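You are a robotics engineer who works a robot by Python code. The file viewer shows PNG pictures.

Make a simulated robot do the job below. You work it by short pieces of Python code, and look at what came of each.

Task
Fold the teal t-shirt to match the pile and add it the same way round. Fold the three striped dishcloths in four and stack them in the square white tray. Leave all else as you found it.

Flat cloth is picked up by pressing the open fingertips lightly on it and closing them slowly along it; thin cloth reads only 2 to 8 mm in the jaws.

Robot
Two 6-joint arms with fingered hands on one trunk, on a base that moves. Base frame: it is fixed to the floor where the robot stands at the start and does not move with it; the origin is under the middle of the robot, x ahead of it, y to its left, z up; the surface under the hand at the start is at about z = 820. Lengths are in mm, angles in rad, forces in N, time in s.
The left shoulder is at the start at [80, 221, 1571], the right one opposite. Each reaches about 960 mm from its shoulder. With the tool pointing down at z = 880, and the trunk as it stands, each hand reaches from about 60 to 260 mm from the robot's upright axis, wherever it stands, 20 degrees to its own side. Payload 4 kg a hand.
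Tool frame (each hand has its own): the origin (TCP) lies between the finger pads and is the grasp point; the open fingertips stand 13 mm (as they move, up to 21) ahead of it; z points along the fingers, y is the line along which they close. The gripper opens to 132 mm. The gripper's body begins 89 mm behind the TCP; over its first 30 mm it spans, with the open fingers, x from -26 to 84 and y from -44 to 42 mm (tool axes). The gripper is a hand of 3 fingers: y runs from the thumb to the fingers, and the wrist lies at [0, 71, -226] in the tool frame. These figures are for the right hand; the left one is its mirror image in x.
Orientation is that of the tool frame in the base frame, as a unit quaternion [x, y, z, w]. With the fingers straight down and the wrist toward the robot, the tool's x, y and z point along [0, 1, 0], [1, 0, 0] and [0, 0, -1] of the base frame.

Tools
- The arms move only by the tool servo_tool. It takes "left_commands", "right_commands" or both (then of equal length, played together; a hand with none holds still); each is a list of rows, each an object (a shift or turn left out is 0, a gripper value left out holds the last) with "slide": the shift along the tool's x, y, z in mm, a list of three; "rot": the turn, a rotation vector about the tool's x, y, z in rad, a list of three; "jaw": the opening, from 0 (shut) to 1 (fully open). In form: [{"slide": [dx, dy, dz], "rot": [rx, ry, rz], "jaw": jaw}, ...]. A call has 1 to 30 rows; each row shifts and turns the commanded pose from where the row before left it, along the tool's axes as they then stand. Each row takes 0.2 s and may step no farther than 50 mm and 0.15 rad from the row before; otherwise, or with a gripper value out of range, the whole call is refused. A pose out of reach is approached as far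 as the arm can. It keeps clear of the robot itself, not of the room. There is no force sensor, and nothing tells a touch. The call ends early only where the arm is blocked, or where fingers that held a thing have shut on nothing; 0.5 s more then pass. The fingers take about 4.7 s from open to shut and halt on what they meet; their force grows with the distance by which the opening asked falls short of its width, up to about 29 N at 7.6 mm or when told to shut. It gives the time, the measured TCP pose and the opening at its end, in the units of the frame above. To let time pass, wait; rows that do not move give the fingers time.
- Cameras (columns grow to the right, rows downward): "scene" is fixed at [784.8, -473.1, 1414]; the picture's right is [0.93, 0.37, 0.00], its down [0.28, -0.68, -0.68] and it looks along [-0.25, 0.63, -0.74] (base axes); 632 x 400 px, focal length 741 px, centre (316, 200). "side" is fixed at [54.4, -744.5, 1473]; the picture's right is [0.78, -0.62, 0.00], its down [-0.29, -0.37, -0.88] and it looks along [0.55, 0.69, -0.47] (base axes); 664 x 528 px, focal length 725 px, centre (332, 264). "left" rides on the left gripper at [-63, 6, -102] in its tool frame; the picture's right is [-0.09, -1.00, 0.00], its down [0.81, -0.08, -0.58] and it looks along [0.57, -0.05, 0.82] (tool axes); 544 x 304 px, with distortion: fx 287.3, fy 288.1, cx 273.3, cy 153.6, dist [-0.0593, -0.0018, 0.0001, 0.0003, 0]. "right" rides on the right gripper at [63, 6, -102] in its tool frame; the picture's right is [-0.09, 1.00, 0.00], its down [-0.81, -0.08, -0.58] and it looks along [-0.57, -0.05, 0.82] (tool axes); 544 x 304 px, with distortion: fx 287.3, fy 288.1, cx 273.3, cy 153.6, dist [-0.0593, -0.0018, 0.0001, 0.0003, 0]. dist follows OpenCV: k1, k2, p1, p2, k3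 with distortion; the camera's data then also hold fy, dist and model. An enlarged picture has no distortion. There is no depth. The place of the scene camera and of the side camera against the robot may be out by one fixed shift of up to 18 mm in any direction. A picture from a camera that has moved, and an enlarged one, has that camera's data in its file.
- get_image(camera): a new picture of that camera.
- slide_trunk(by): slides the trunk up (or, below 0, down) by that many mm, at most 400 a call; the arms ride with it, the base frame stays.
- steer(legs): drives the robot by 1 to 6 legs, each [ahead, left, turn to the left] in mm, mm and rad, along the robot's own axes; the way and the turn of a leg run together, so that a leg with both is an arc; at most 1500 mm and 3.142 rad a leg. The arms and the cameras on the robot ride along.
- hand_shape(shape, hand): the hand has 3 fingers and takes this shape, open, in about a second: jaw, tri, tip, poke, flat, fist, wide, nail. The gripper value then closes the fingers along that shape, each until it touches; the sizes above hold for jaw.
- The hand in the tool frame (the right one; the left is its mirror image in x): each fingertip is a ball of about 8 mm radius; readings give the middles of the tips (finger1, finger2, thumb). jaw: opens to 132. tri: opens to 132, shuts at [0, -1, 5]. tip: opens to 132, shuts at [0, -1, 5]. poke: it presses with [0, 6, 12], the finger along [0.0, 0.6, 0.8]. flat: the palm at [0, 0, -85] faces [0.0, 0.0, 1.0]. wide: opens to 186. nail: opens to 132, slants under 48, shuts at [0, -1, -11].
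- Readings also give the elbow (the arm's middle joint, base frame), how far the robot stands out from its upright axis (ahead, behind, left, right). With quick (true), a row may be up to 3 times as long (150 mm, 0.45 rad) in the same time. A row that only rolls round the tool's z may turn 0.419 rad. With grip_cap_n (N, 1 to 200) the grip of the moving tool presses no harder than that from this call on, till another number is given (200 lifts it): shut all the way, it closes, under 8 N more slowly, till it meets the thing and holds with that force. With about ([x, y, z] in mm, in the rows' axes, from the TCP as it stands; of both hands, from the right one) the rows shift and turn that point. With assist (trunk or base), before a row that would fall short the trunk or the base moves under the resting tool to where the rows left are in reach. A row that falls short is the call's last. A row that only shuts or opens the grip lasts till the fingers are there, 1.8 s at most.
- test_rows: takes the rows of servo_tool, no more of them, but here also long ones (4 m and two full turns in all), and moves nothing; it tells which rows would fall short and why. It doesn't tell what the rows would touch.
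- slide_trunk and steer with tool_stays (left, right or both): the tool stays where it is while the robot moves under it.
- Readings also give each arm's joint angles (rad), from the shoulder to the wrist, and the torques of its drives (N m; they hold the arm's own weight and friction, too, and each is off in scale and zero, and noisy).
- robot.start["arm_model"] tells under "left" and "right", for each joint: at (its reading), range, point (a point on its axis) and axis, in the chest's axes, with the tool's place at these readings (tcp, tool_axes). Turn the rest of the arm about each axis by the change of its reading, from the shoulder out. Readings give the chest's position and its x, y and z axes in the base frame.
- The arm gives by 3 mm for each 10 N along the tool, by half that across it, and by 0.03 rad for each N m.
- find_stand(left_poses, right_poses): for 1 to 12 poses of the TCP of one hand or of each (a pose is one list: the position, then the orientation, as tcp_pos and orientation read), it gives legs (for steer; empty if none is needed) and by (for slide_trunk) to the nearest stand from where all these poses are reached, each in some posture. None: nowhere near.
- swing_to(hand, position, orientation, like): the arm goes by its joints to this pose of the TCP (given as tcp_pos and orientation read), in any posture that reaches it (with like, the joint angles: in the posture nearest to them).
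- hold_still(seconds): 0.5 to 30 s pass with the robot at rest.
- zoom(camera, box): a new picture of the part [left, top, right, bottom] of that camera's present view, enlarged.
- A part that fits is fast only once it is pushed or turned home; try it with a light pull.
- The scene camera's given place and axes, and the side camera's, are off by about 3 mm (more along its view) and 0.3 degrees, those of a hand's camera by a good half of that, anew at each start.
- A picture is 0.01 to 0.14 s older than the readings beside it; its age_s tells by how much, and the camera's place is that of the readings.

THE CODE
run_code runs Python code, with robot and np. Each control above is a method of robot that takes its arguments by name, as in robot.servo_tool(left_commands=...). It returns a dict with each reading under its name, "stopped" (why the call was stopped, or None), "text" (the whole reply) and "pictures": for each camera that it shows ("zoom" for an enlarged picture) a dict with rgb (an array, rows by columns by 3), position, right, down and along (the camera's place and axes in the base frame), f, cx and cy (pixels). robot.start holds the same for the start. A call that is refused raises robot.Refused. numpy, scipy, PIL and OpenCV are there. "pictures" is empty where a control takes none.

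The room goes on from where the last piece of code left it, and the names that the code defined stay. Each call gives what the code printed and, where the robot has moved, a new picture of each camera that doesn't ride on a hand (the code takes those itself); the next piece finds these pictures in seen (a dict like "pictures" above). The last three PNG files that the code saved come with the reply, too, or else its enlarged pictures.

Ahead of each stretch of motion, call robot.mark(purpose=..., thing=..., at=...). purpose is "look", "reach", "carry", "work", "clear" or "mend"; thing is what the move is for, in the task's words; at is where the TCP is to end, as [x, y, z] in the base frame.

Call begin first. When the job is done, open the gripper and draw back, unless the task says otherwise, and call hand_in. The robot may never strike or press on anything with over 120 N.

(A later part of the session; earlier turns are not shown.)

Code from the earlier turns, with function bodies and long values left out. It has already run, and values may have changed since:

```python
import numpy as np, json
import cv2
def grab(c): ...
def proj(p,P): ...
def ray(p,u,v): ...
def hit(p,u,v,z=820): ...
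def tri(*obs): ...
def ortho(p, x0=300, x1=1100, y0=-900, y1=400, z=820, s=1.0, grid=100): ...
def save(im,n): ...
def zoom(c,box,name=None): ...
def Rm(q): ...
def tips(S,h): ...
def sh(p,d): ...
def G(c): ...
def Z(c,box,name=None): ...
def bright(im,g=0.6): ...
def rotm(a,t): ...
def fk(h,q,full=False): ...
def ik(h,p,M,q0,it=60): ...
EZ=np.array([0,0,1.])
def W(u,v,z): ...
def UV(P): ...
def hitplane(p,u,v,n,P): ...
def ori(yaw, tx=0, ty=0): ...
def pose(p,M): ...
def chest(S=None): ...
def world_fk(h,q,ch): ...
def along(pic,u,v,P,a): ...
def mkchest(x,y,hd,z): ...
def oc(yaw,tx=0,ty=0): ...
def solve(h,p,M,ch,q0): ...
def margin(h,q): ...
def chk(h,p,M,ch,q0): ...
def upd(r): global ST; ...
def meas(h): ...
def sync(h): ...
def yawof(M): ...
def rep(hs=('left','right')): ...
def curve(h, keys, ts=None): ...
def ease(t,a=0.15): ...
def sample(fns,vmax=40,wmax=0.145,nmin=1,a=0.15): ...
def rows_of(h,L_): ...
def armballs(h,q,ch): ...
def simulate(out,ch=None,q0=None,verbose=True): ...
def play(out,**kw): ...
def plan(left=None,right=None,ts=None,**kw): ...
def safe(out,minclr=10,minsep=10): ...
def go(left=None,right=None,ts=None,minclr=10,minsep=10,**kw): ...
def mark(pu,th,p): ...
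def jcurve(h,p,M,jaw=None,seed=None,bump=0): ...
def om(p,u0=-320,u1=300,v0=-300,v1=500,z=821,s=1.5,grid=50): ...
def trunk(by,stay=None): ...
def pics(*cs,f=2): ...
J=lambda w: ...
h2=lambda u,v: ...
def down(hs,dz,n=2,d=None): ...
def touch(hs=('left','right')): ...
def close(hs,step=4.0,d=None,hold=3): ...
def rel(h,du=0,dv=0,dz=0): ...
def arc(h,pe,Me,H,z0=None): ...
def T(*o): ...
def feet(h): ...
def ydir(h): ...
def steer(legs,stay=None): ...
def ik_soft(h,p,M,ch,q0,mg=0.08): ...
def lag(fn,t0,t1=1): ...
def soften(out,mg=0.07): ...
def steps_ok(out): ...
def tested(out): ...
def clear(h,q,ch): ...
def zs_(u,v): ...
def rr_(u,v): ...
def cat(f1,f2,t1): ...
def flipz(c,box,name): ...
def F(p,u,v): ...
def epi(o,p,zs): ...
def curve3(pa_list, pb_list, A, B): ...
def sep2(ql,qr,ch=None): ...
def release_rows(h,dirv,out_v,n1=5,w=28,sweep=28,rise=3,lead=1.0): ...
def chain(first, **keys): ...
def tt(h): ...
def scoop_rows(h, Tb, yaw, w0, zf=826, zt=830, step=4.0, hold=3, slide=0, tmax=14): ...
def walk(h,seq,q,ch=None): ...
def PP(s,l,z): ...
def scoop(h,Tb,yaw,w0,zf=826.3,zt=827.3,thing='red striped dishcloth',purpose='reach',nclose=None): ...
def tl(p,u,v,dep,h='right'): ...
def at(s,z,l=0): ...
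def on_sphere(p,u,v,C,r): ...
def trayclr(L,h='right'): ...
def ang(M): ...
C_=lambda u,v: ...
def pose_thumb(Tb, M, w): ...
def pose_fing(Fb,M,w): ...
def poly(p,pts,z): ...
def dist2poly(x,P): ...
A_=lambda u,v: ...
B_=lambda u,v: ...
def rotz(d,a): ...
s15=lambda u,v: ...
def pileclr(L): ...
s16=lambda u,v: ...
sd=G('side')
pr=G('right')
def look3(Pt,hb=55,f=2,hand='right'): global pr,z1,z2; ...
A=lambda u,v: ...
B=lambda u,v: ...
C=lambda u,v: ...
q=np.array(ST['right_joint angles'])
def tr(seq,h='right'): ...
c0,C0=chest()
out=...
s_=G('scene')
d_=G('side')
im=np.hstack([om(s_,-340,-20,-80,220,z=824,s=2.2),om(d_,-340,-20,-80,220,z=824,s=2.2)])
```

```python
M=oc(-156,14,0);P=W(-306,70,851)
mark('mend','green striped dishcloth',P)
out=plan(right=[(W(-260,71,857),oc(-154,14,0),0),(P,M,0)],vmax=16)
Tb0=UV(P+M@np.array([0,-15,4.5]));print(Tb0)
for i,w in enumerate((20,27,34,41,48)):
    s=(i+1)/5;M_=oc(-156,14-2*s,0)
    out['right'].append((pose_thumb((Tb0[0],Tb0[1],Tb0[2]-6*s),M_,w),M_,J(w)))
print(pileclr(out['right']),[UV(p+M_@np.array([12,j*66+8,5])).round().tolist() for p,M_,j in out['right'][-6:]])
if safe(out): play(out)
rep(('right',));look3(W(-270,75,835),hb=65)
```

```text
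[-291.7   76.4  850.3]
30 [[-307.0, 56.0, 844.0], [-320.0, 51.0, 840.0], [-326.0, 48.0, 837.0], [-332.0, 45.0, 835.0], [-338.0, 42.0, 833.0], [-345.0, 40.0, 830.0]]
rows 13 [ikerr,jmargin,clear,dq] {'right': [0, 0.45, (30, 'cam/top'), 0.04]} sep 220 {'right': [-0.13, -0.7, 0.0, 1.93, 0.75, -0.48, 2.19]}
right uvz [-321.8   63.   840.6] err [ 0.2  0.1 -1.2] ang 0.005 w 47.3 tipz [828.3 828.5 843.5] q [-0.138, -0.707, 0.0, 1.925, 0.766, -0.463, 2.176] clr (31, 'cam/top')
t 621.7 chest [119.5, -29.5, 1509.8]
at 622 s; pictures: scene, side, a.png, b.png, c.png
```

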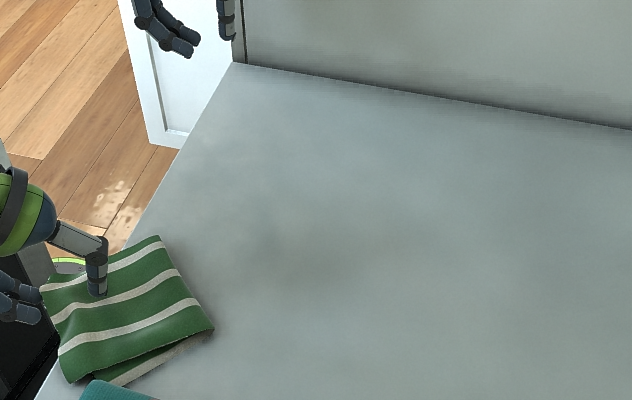

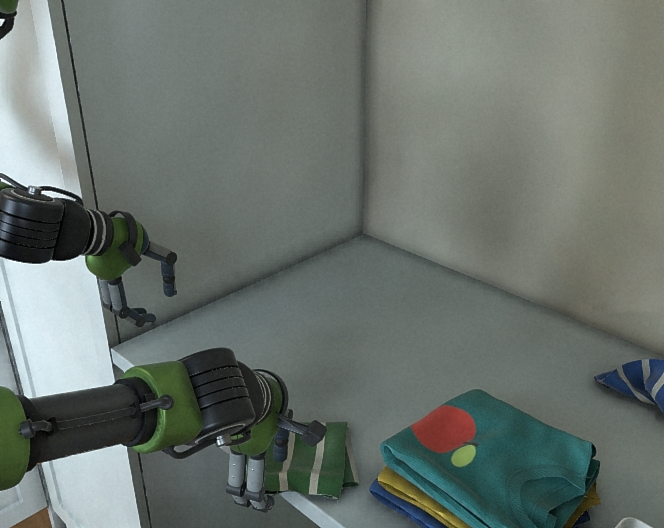

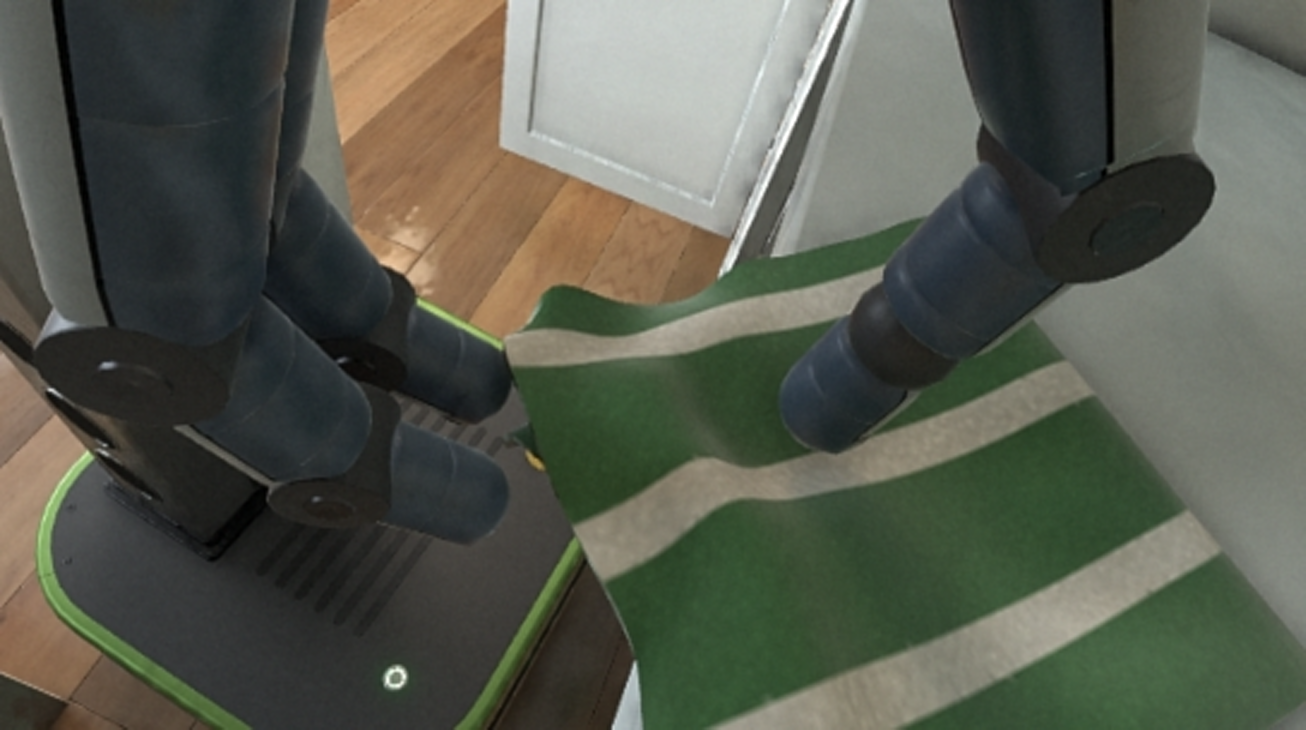

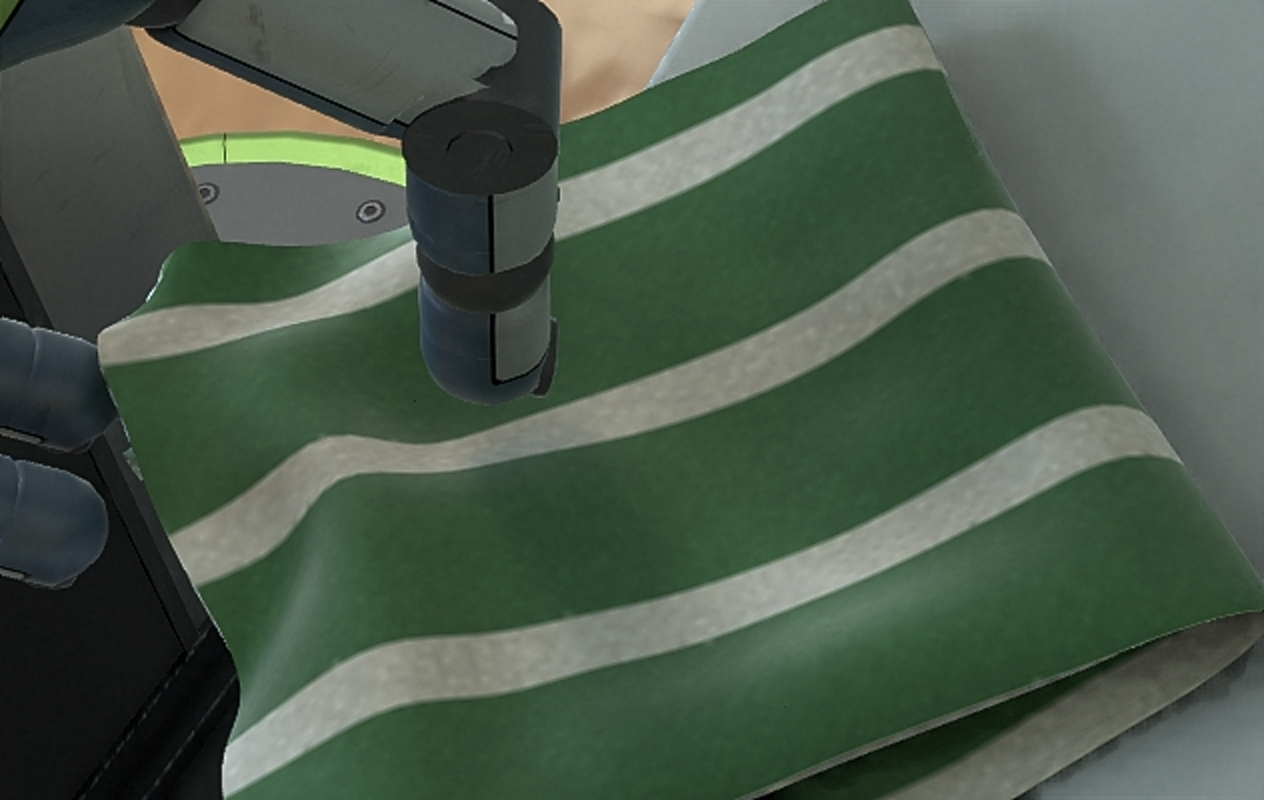

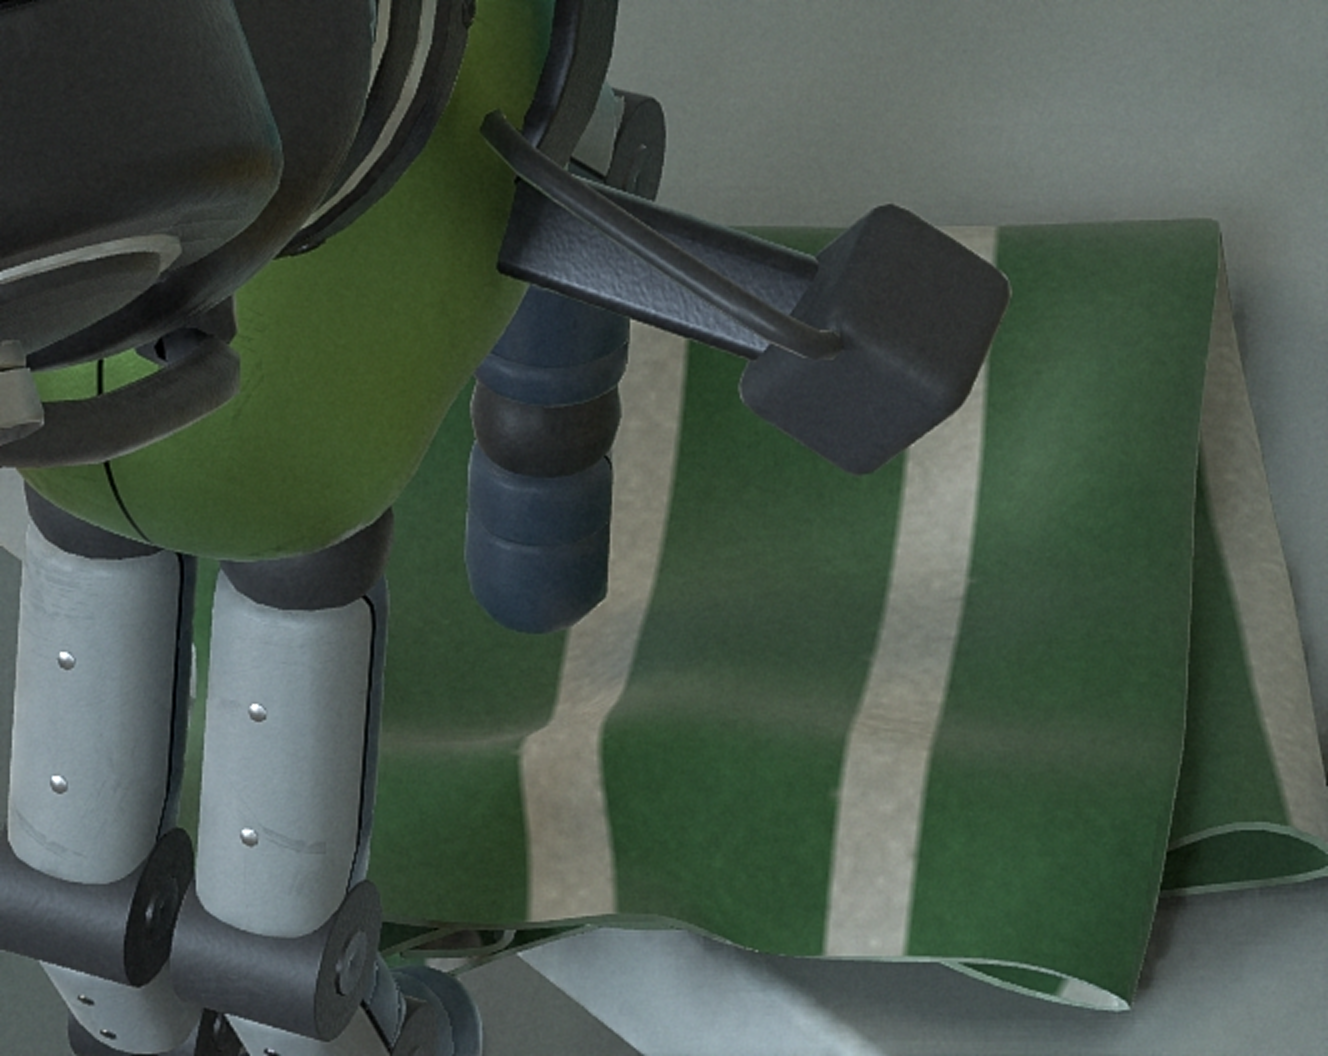

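```python
print('low tip',T(A(514,433),B(124,455)))
print('top band corner',T(A(503,345),B(98,335)))
print('top edge hump',T(A(550,287),B(185,245)))
print('far spine',T(B(1264,590),C(1218,222)))
print('top right corner',UV(hit(*C(1128,1005),832)),UV(hit(*C(1128,1005),840)))
print('bottom right corner',UV(hit(*C(1328,860),826)))
s_=G('scene');d_=G('side')
im=np.hstack([om(s_,-380,-120,-60,220,z=830,s=2.4),om(pr,-380,-120,-60,220,z=830,s=2.4)]);save(im,'a.png')
zz=Z('scene',[10,220,230,400]);save(cv2.resize(zz['rgb'],None,fx=2,fy=2,interpolation=cv2.INTER_CUBIC),'b.png')
pl=G('left');save(cv2.resize(pl['rgb'],None,fx=2,fy=2,interpolation=cv2.INTER_CUBIC),'c.png')
print(proj(pl,W(-330,65,830)))
```

```text
low tip (array([-342.1,   54.4,  825.2]), [1.1, 1.1])
top band corner (array([-349.7,   65.5,  835.7]), [0.4, 0.4])
top edge hump (array([-348.8,   86.3,  831. ]), [0.6, 0.6])
far spine (array([-174.4,   71.4,  829.5]), [0.1, 0.1])
top right corner [-284.7  -18.6  832. ] [-290.3  -24.   840. ]
bottom right corner [-246.9  -15.6  826. ]
[164.25045096 298.15737827]
at 622 s; pictures: a.png, b.png, c.png
```

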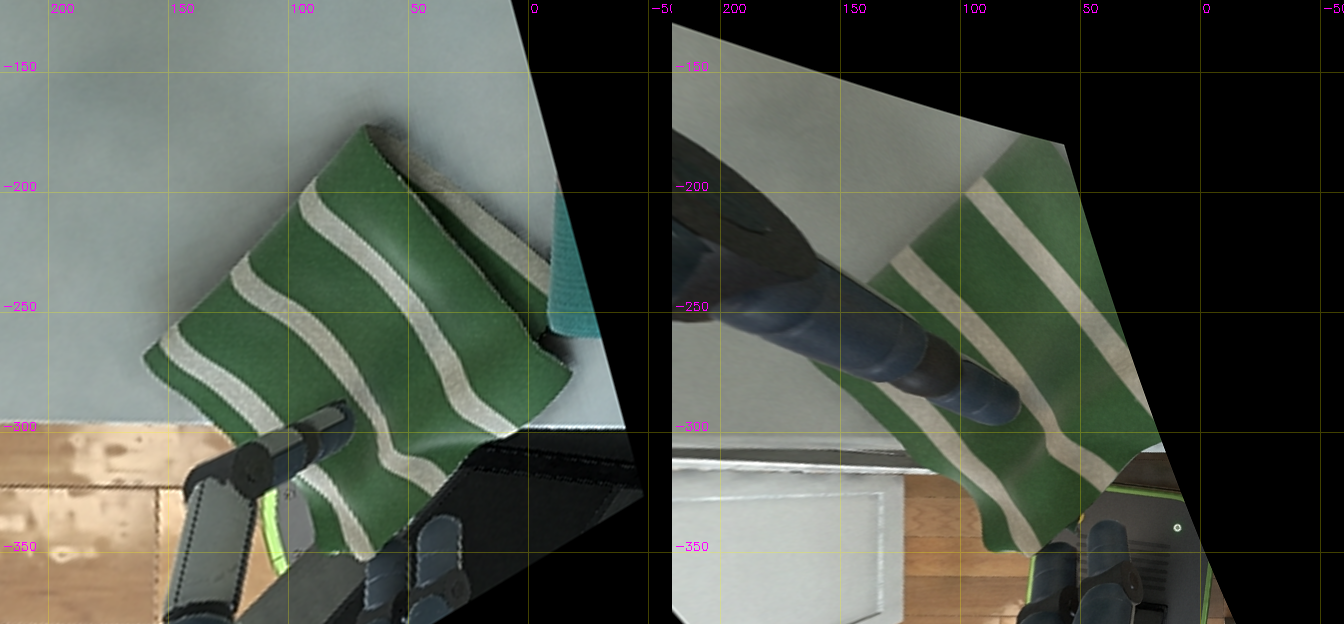

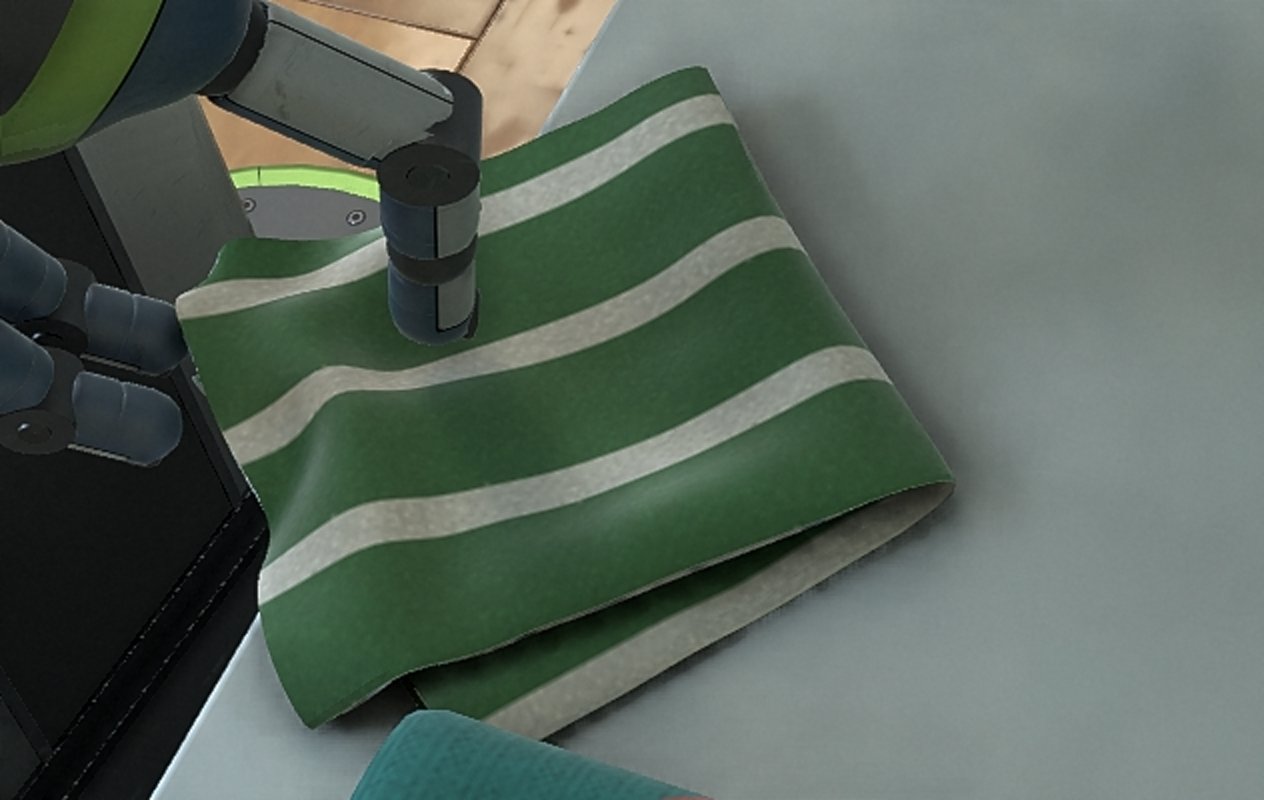

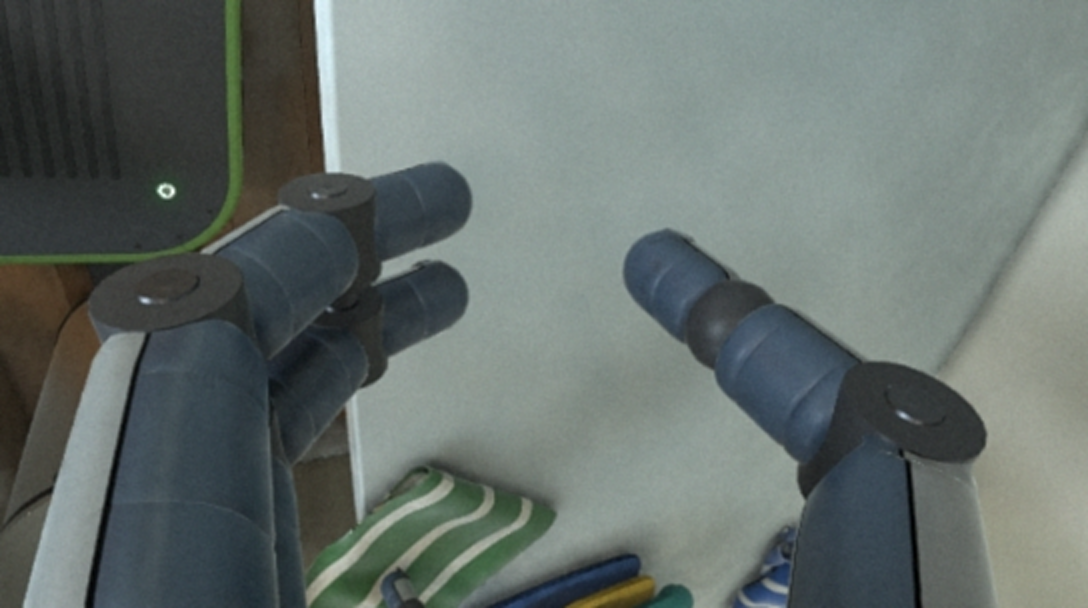

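```python
za=flipz('right',[270,70,370,200],'a.png')
c=proj(sd,W(-330,50,828));print(c)
zb=Z('side',[int(c[0])-40,min(int(c[1])-32,464),int(c[0])+40,min(int(c[1])+32,528)]);save(cv2.resize(zb['rgb'],None,fx=2,fy=2,interpolation=cv2.INTER_CUBIC),'b.png')
zc=Z('left',[140,224,290,304]);save(cv2.resize(zc['rgb'],None,fx=2,fy=2,interpolation=cv2.INTER_CUBIC),'c.png')
```

```text
[271.60171005 491.49552137]
at 622 s; pictures: a.png, b.png, c.png
```

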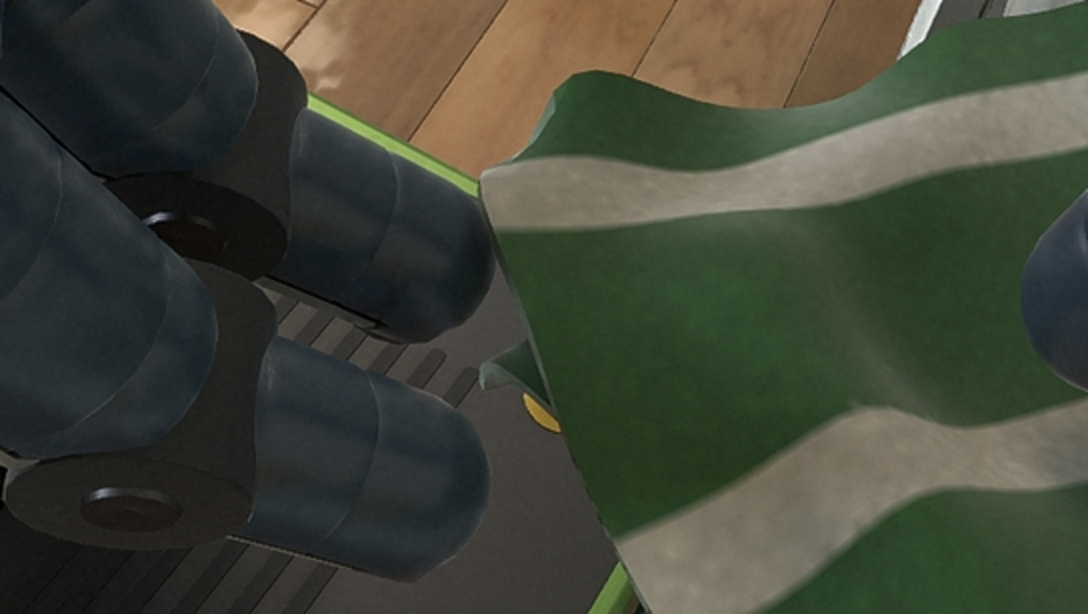

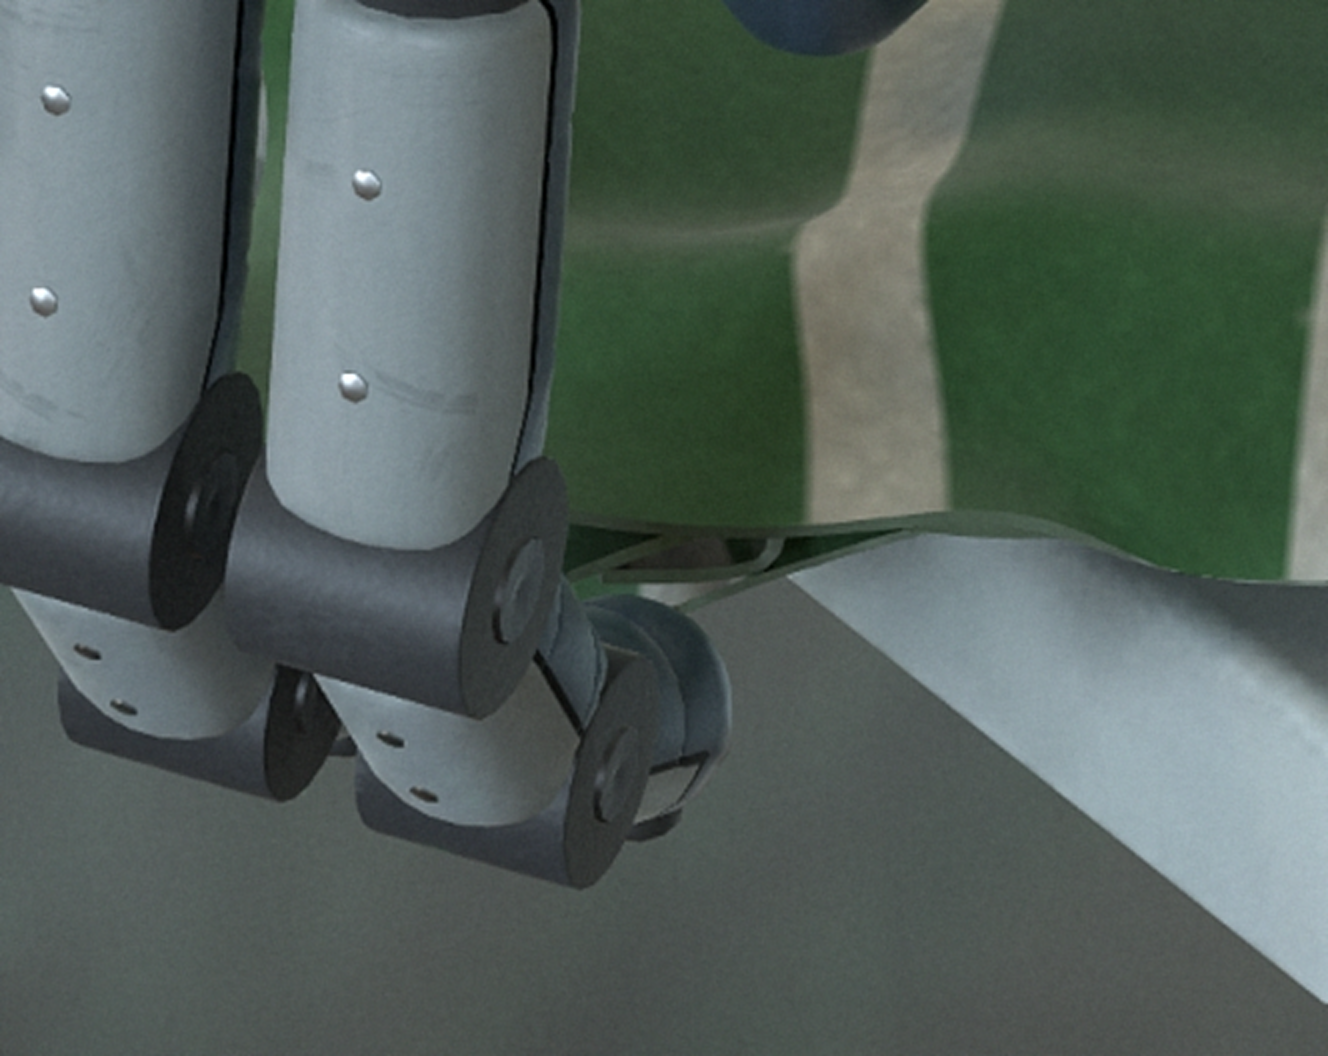

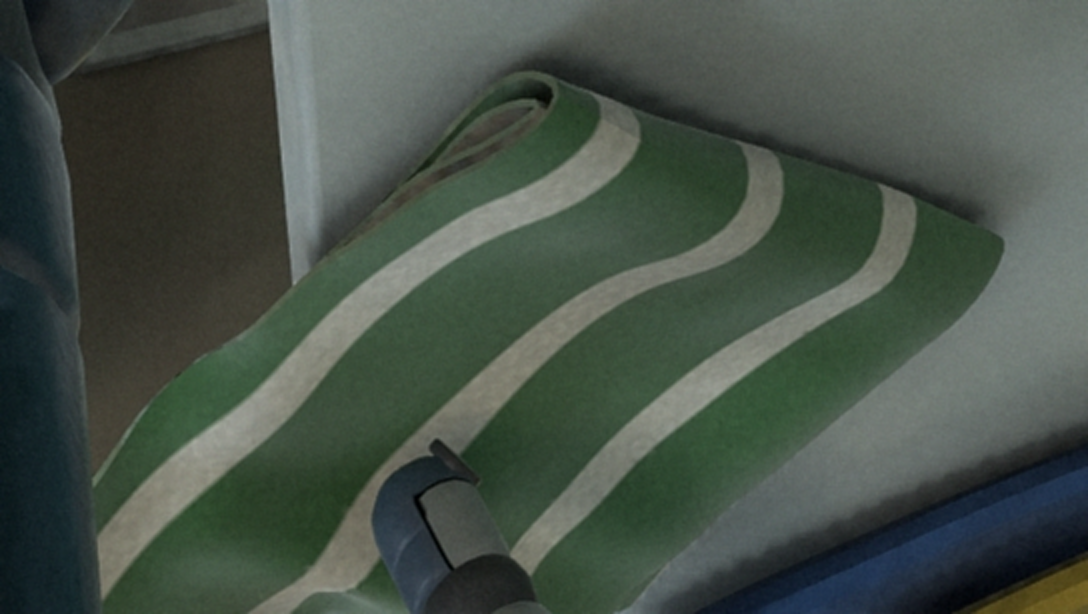

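```python
z1=Z('scene',[40,320,166,400]);save(cv2.resize(z1['rgb'],None,fx=2,fy=2,interpolation=cv2.INTER_CUBIC),'b.png')
z2=Z('side',[280,424,410,528]);save(cv2.resize(z2['rgb'],None,fx=2,fy=2,interpolation=cv2.INTER_CUBIC),'c.png')
pr=G('right');save(cv2.resize(pr['rgb'][::-1,::-1],None,fx=2.4,fy=2.4,interpolation=cv2.INTER_CUBIC),'a.png')
```

```text
at 622 s; pictures: b.png, c.png, a.png
```

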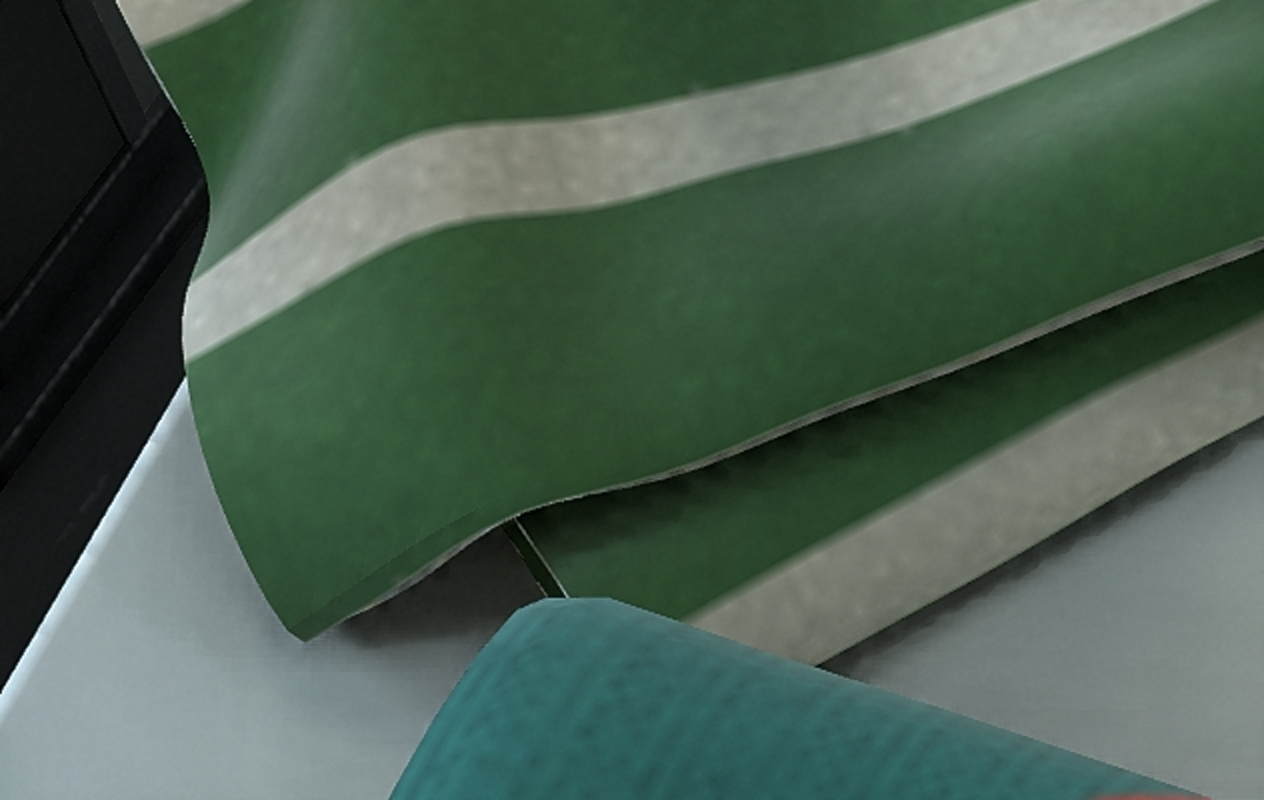

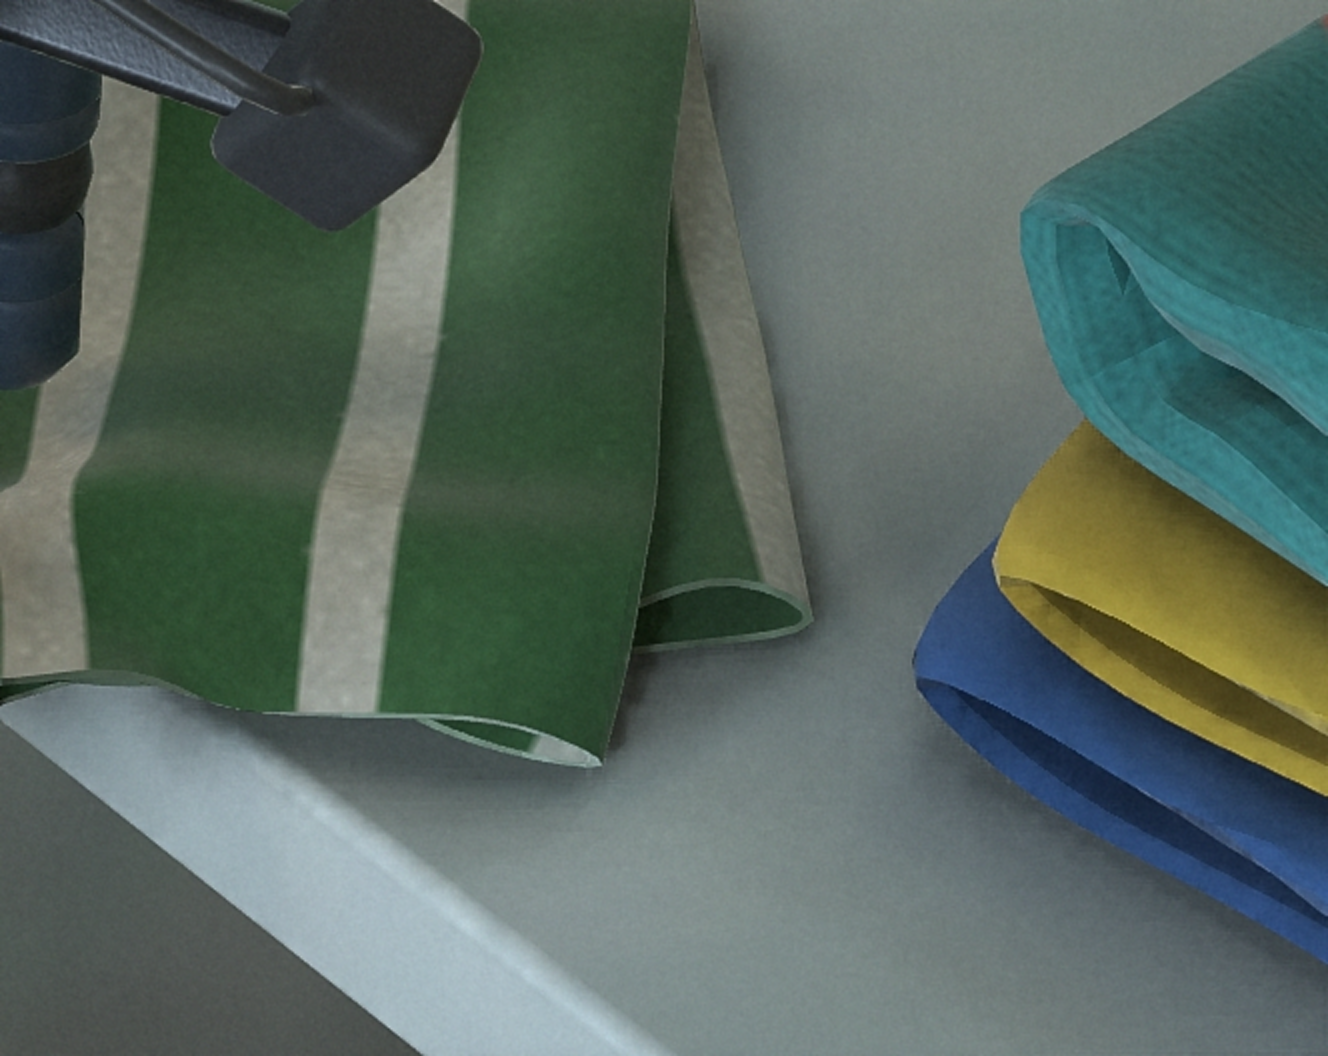

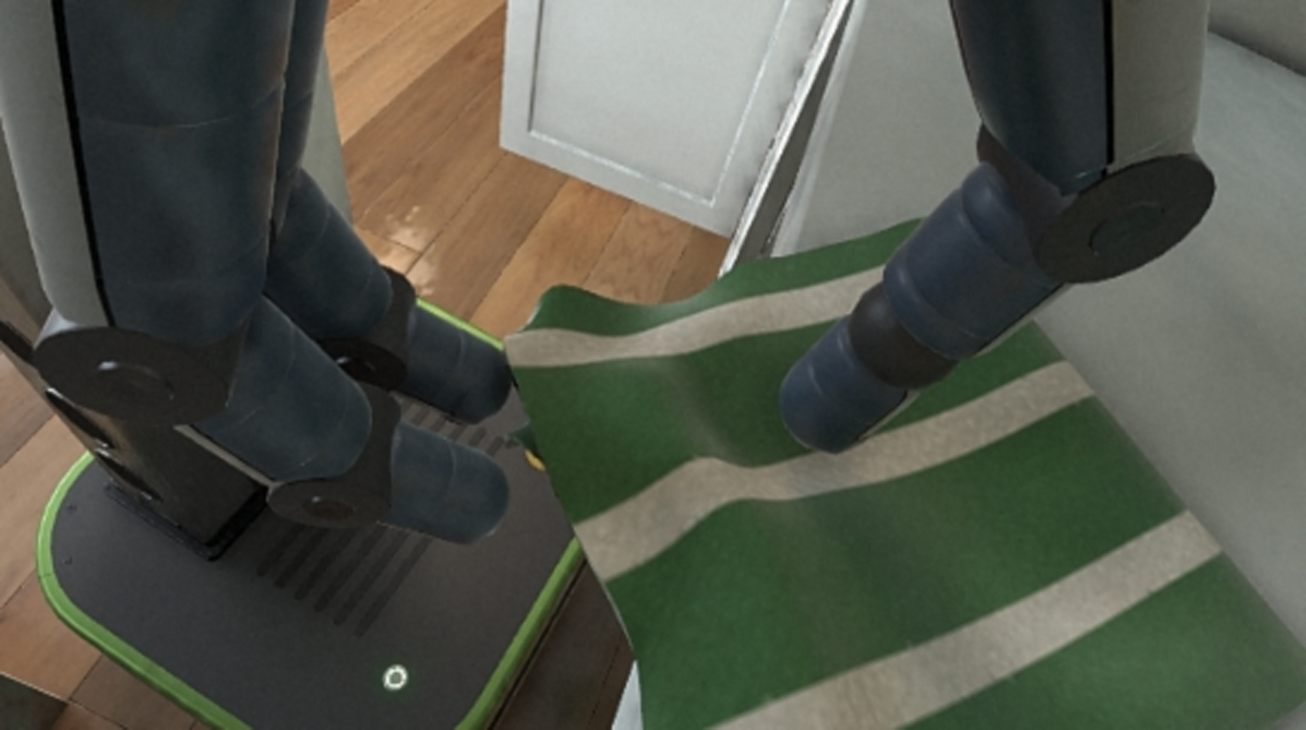

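```python
print('Rt',T(B(305,640),C(600,765)))
print('band3 edge',T(B(185,362),C(380,712)),T(B(188,285),C(298,712)))
print('Rb',[UV(hit(*C(812,620),z)).tolist() for z in(823,826)])
print('bottom fold',UV(hit(*B(818,663),824)),UV(hit(*B(1260,418),824)))
print('bottom end edge',UV(hit(*B(515,520),828)),UV(hit(*C(640,650),823)))
print('teal corner',T(B(540,600),C(1035,195)))
print('blue corner',UV(hit(*C(915,670),828)),'yellow',UV(hit(*C(995,572),843)))
print('edge',UV(hit(*B(185,375),820)),UV(hit(*B(0,690),820)),UV(hit(*C(560,940),820)))
```

```text
Rt (array([-278.6,  -14.1,  822.5]), [1.3, 1.3])
band3 edge (array([-297.4,    4. ,  832.1]), [1.0, 1.0]) (array([-302.5,   12.6,  829.5]), [1.1, 1.1])
Rb [[-244.0, -15.1, 823.0], [-246.3, -17.1, 826.0]]
bottom fold [-232.3   -6.3  824. ] [-204.    26.7  824. ]
bottom end edge [-262.9   -2.2  828. ] [-262.2   -3.6  823. ]
teal corner (array([-228.2,  -35.6,  891.3]), [1.5, 1.5])
blue corner [-245.1  -32.6  828. ] yellow [-238.3  -38.7  843. ]
edge [-302.8    7.3  820. ] [-303.2  -25.9  820. ] [-299.2  -26.3  820. ]
at 622 s; pictures: none, as the robot has not moved
```

```python
Tq=np.array([-212.,5.])
def sq_pose(Fp,zt=829.6,zf=833.3,dz=0):
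    r=np.array(Fp)-Tq;d=np.sqrt(r@r-144);yaw=np.degrees(np.arctan2(r[1],r[0])+np.arctan2(12,d));w=d-17
    M=oc(yaw,np.degrees(np.arcsin((zt-zf)/d)),0)
    return pose_thumb((Tq[0],Tq[1],zt+dz),M,w),M,J(w)
Fs=[(-305+36*s,-1.6-3.6*s) for s in np.linspace(0,1,10)]
rows=[sq_pose(f) for f in Fs]
mark('mend','green striped dishcloth',rows[0][0])
out=plan(right=[(W(-328,57,862),oc(-157,6,0),J(56)),(W(-292,22,870),oc(-163,0,0),J(70)),sq_pose(Fs[0],dz=22),rows[0]],vmax=22)
out['right']+=[rows[0]]
print([round(j*132) for p,M,j in rows],ang(rows[0][1]),ang(rows[-1][1]))
full={'right':out['right']+rows[1:]}
print(simulate(full)[0])
if safe(out,minclr=5): play(out)
rep(('right',));look3(W(-255,30,830),hb=65)
```

```text
[75, 71, 67, 63, 59, 56, 52, 48, 44, 40] [-169, -2, 0] [-158, -4, 0]
rows 20 [ikerr,jmargin,clear,dq] {'right': [0, 0.32, (23, 'cam/top'), 0.19]} sep 222 {'right': [0.05, -0.36, 0.0, 1.8, 0.4, -0.93, 2.42]}
{'right': [0, 0.32, (23, 'cam/top'), 0.19]}
rows 11 [ikerr,jmargin,clear,dq] {'right': [0, 0.32, (23, 'cam/top'), 0.19]} sep 222 {'right': [0.03, -0.43, 0.0, 1.85, 0.29, -0.81, 2.66]}
right uvz [-255.8   -4.2  835.3] err [ 1.7  0.3 -0.7] ang 0.006 w 75.3 tipz [831.9 831.6 829.7] q [0.028, -0.442, 0.0, 1.854, 0.3, -0.803, 2.648] clr (24, 'cam/top')
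t 624.6 chest [120.1, -29.4, 1509.8]
at 625 s; pictures: scene, side, a.png, b.png, c.png
```

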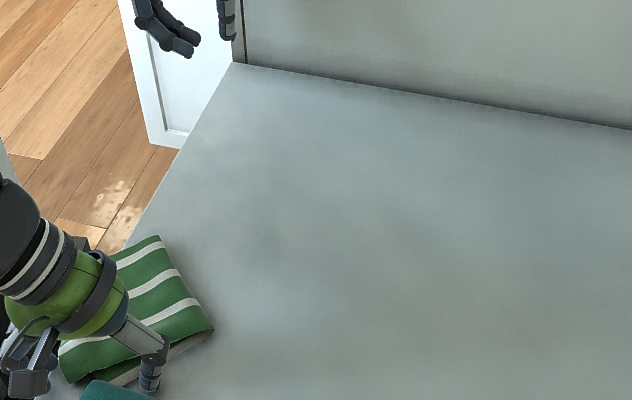

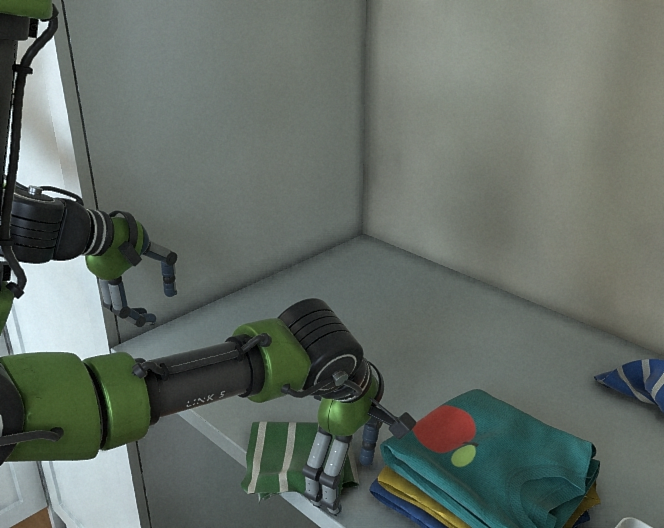

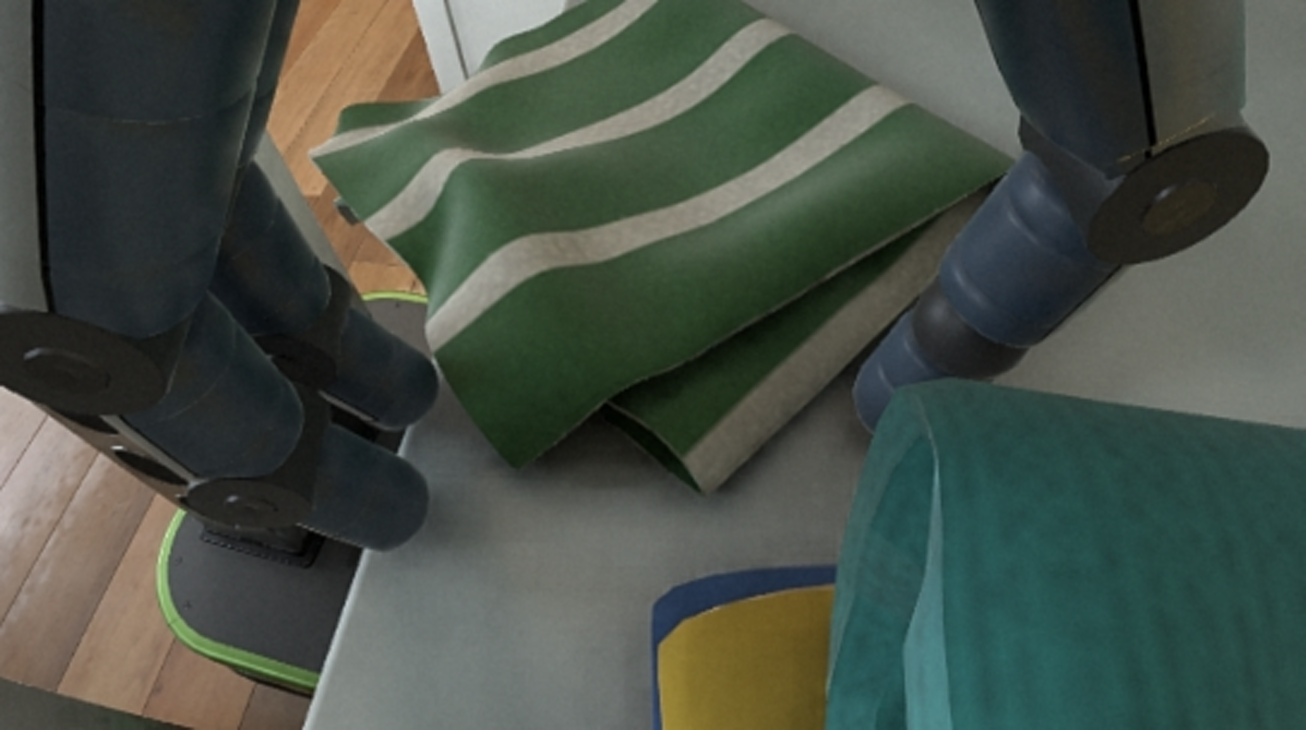

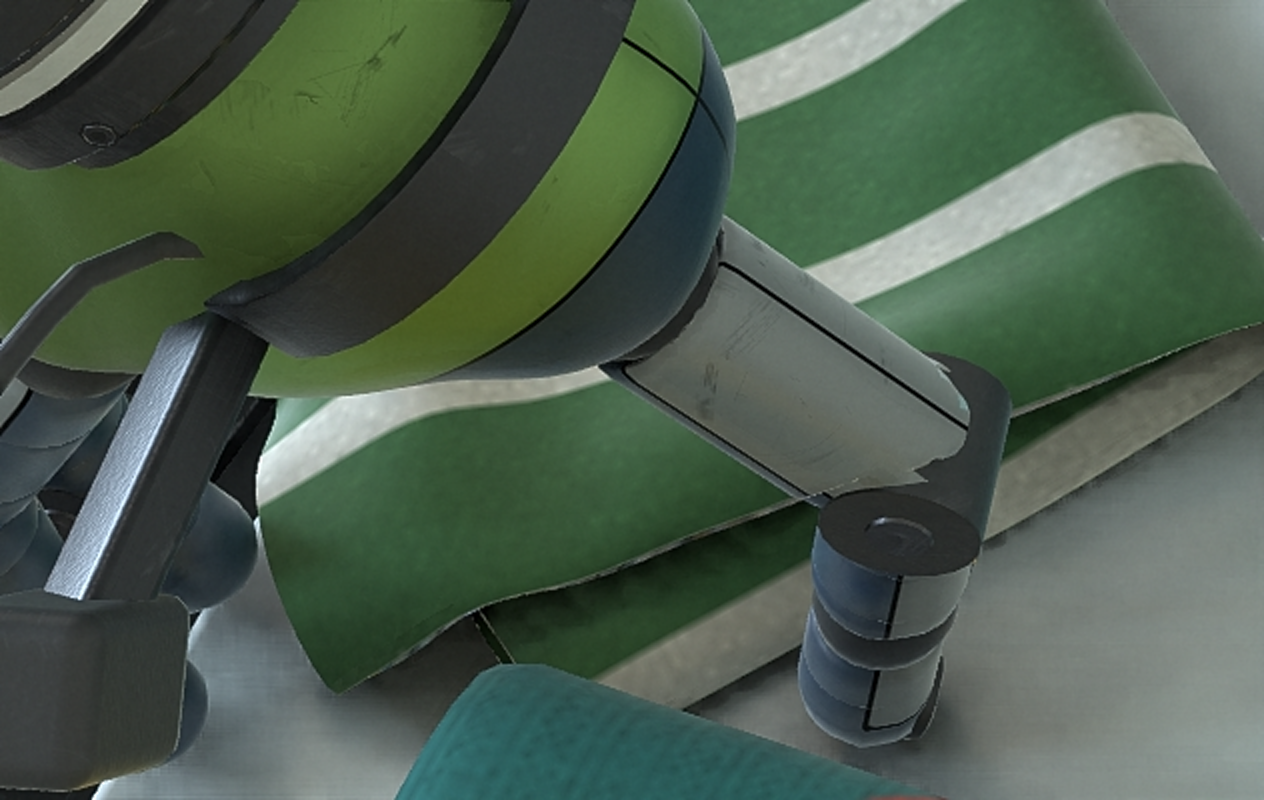

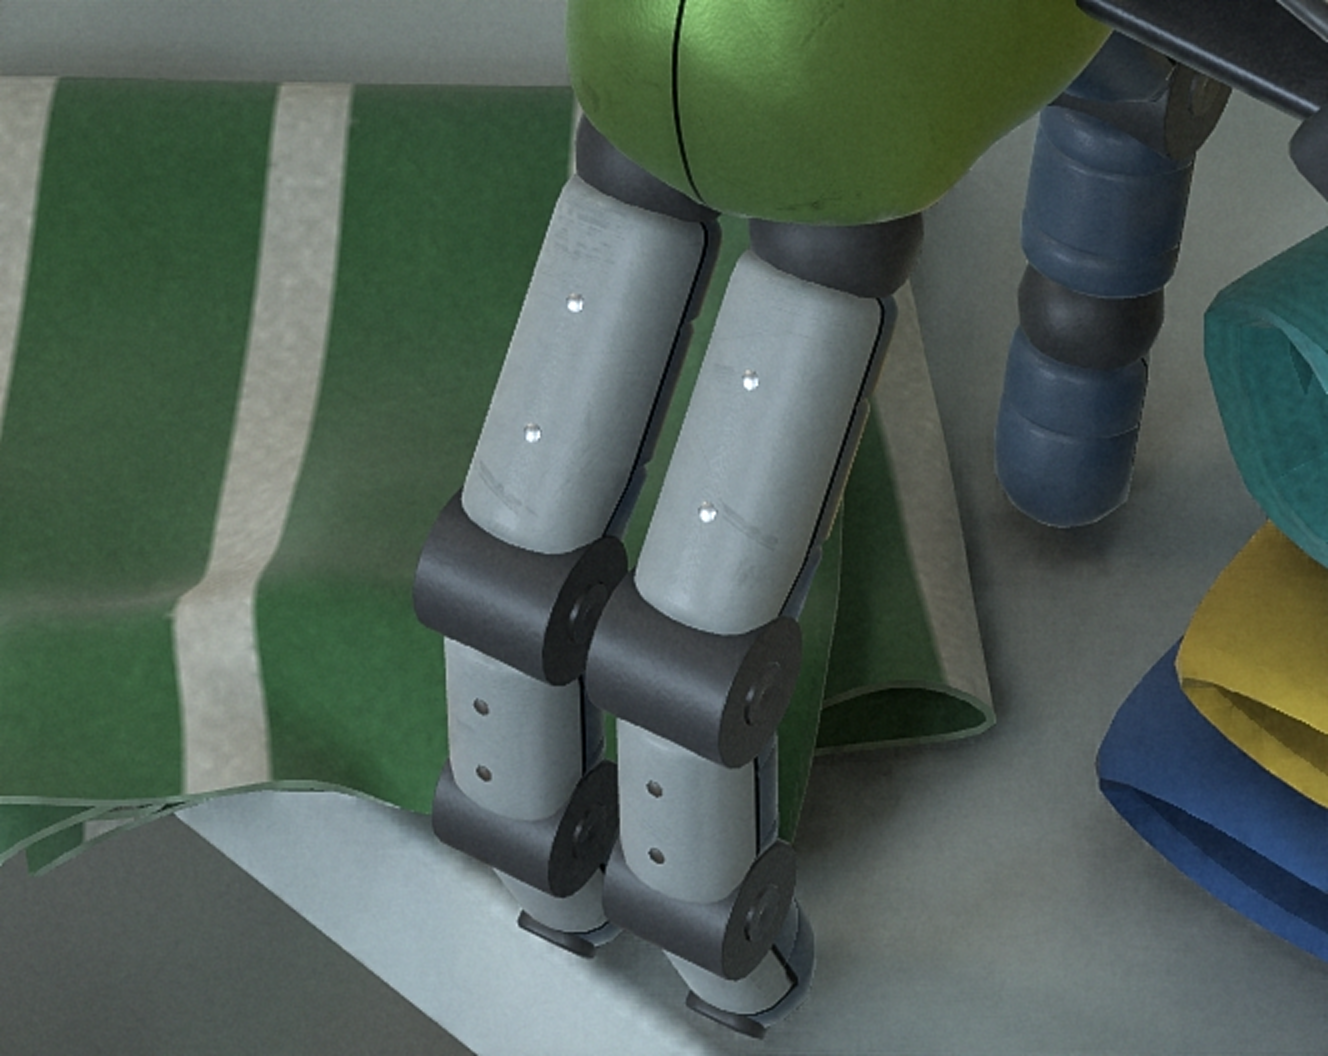

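```python
mark('mend','green striped dishcloth',rows[-1][0])
play({'right':rows[1:]})
rep(('right',));look3(W(-265,45,830),hb=75)
```

```text
right uvz [-237.1   -5.9  836.1] err [1.3 0.  0.1] ang 0.004 w 36.8 tipz [832.3 831.9 831.1] q [0.051, -0.368, 0.0, 1.813, 0.401, -0.925, 2.426] clr (25, 'cam/top')
t 627.0 chest [119.8, -29.3, 1509.8]
at 627 s; pictures: scene, side, a.png, b.png, c.png
```

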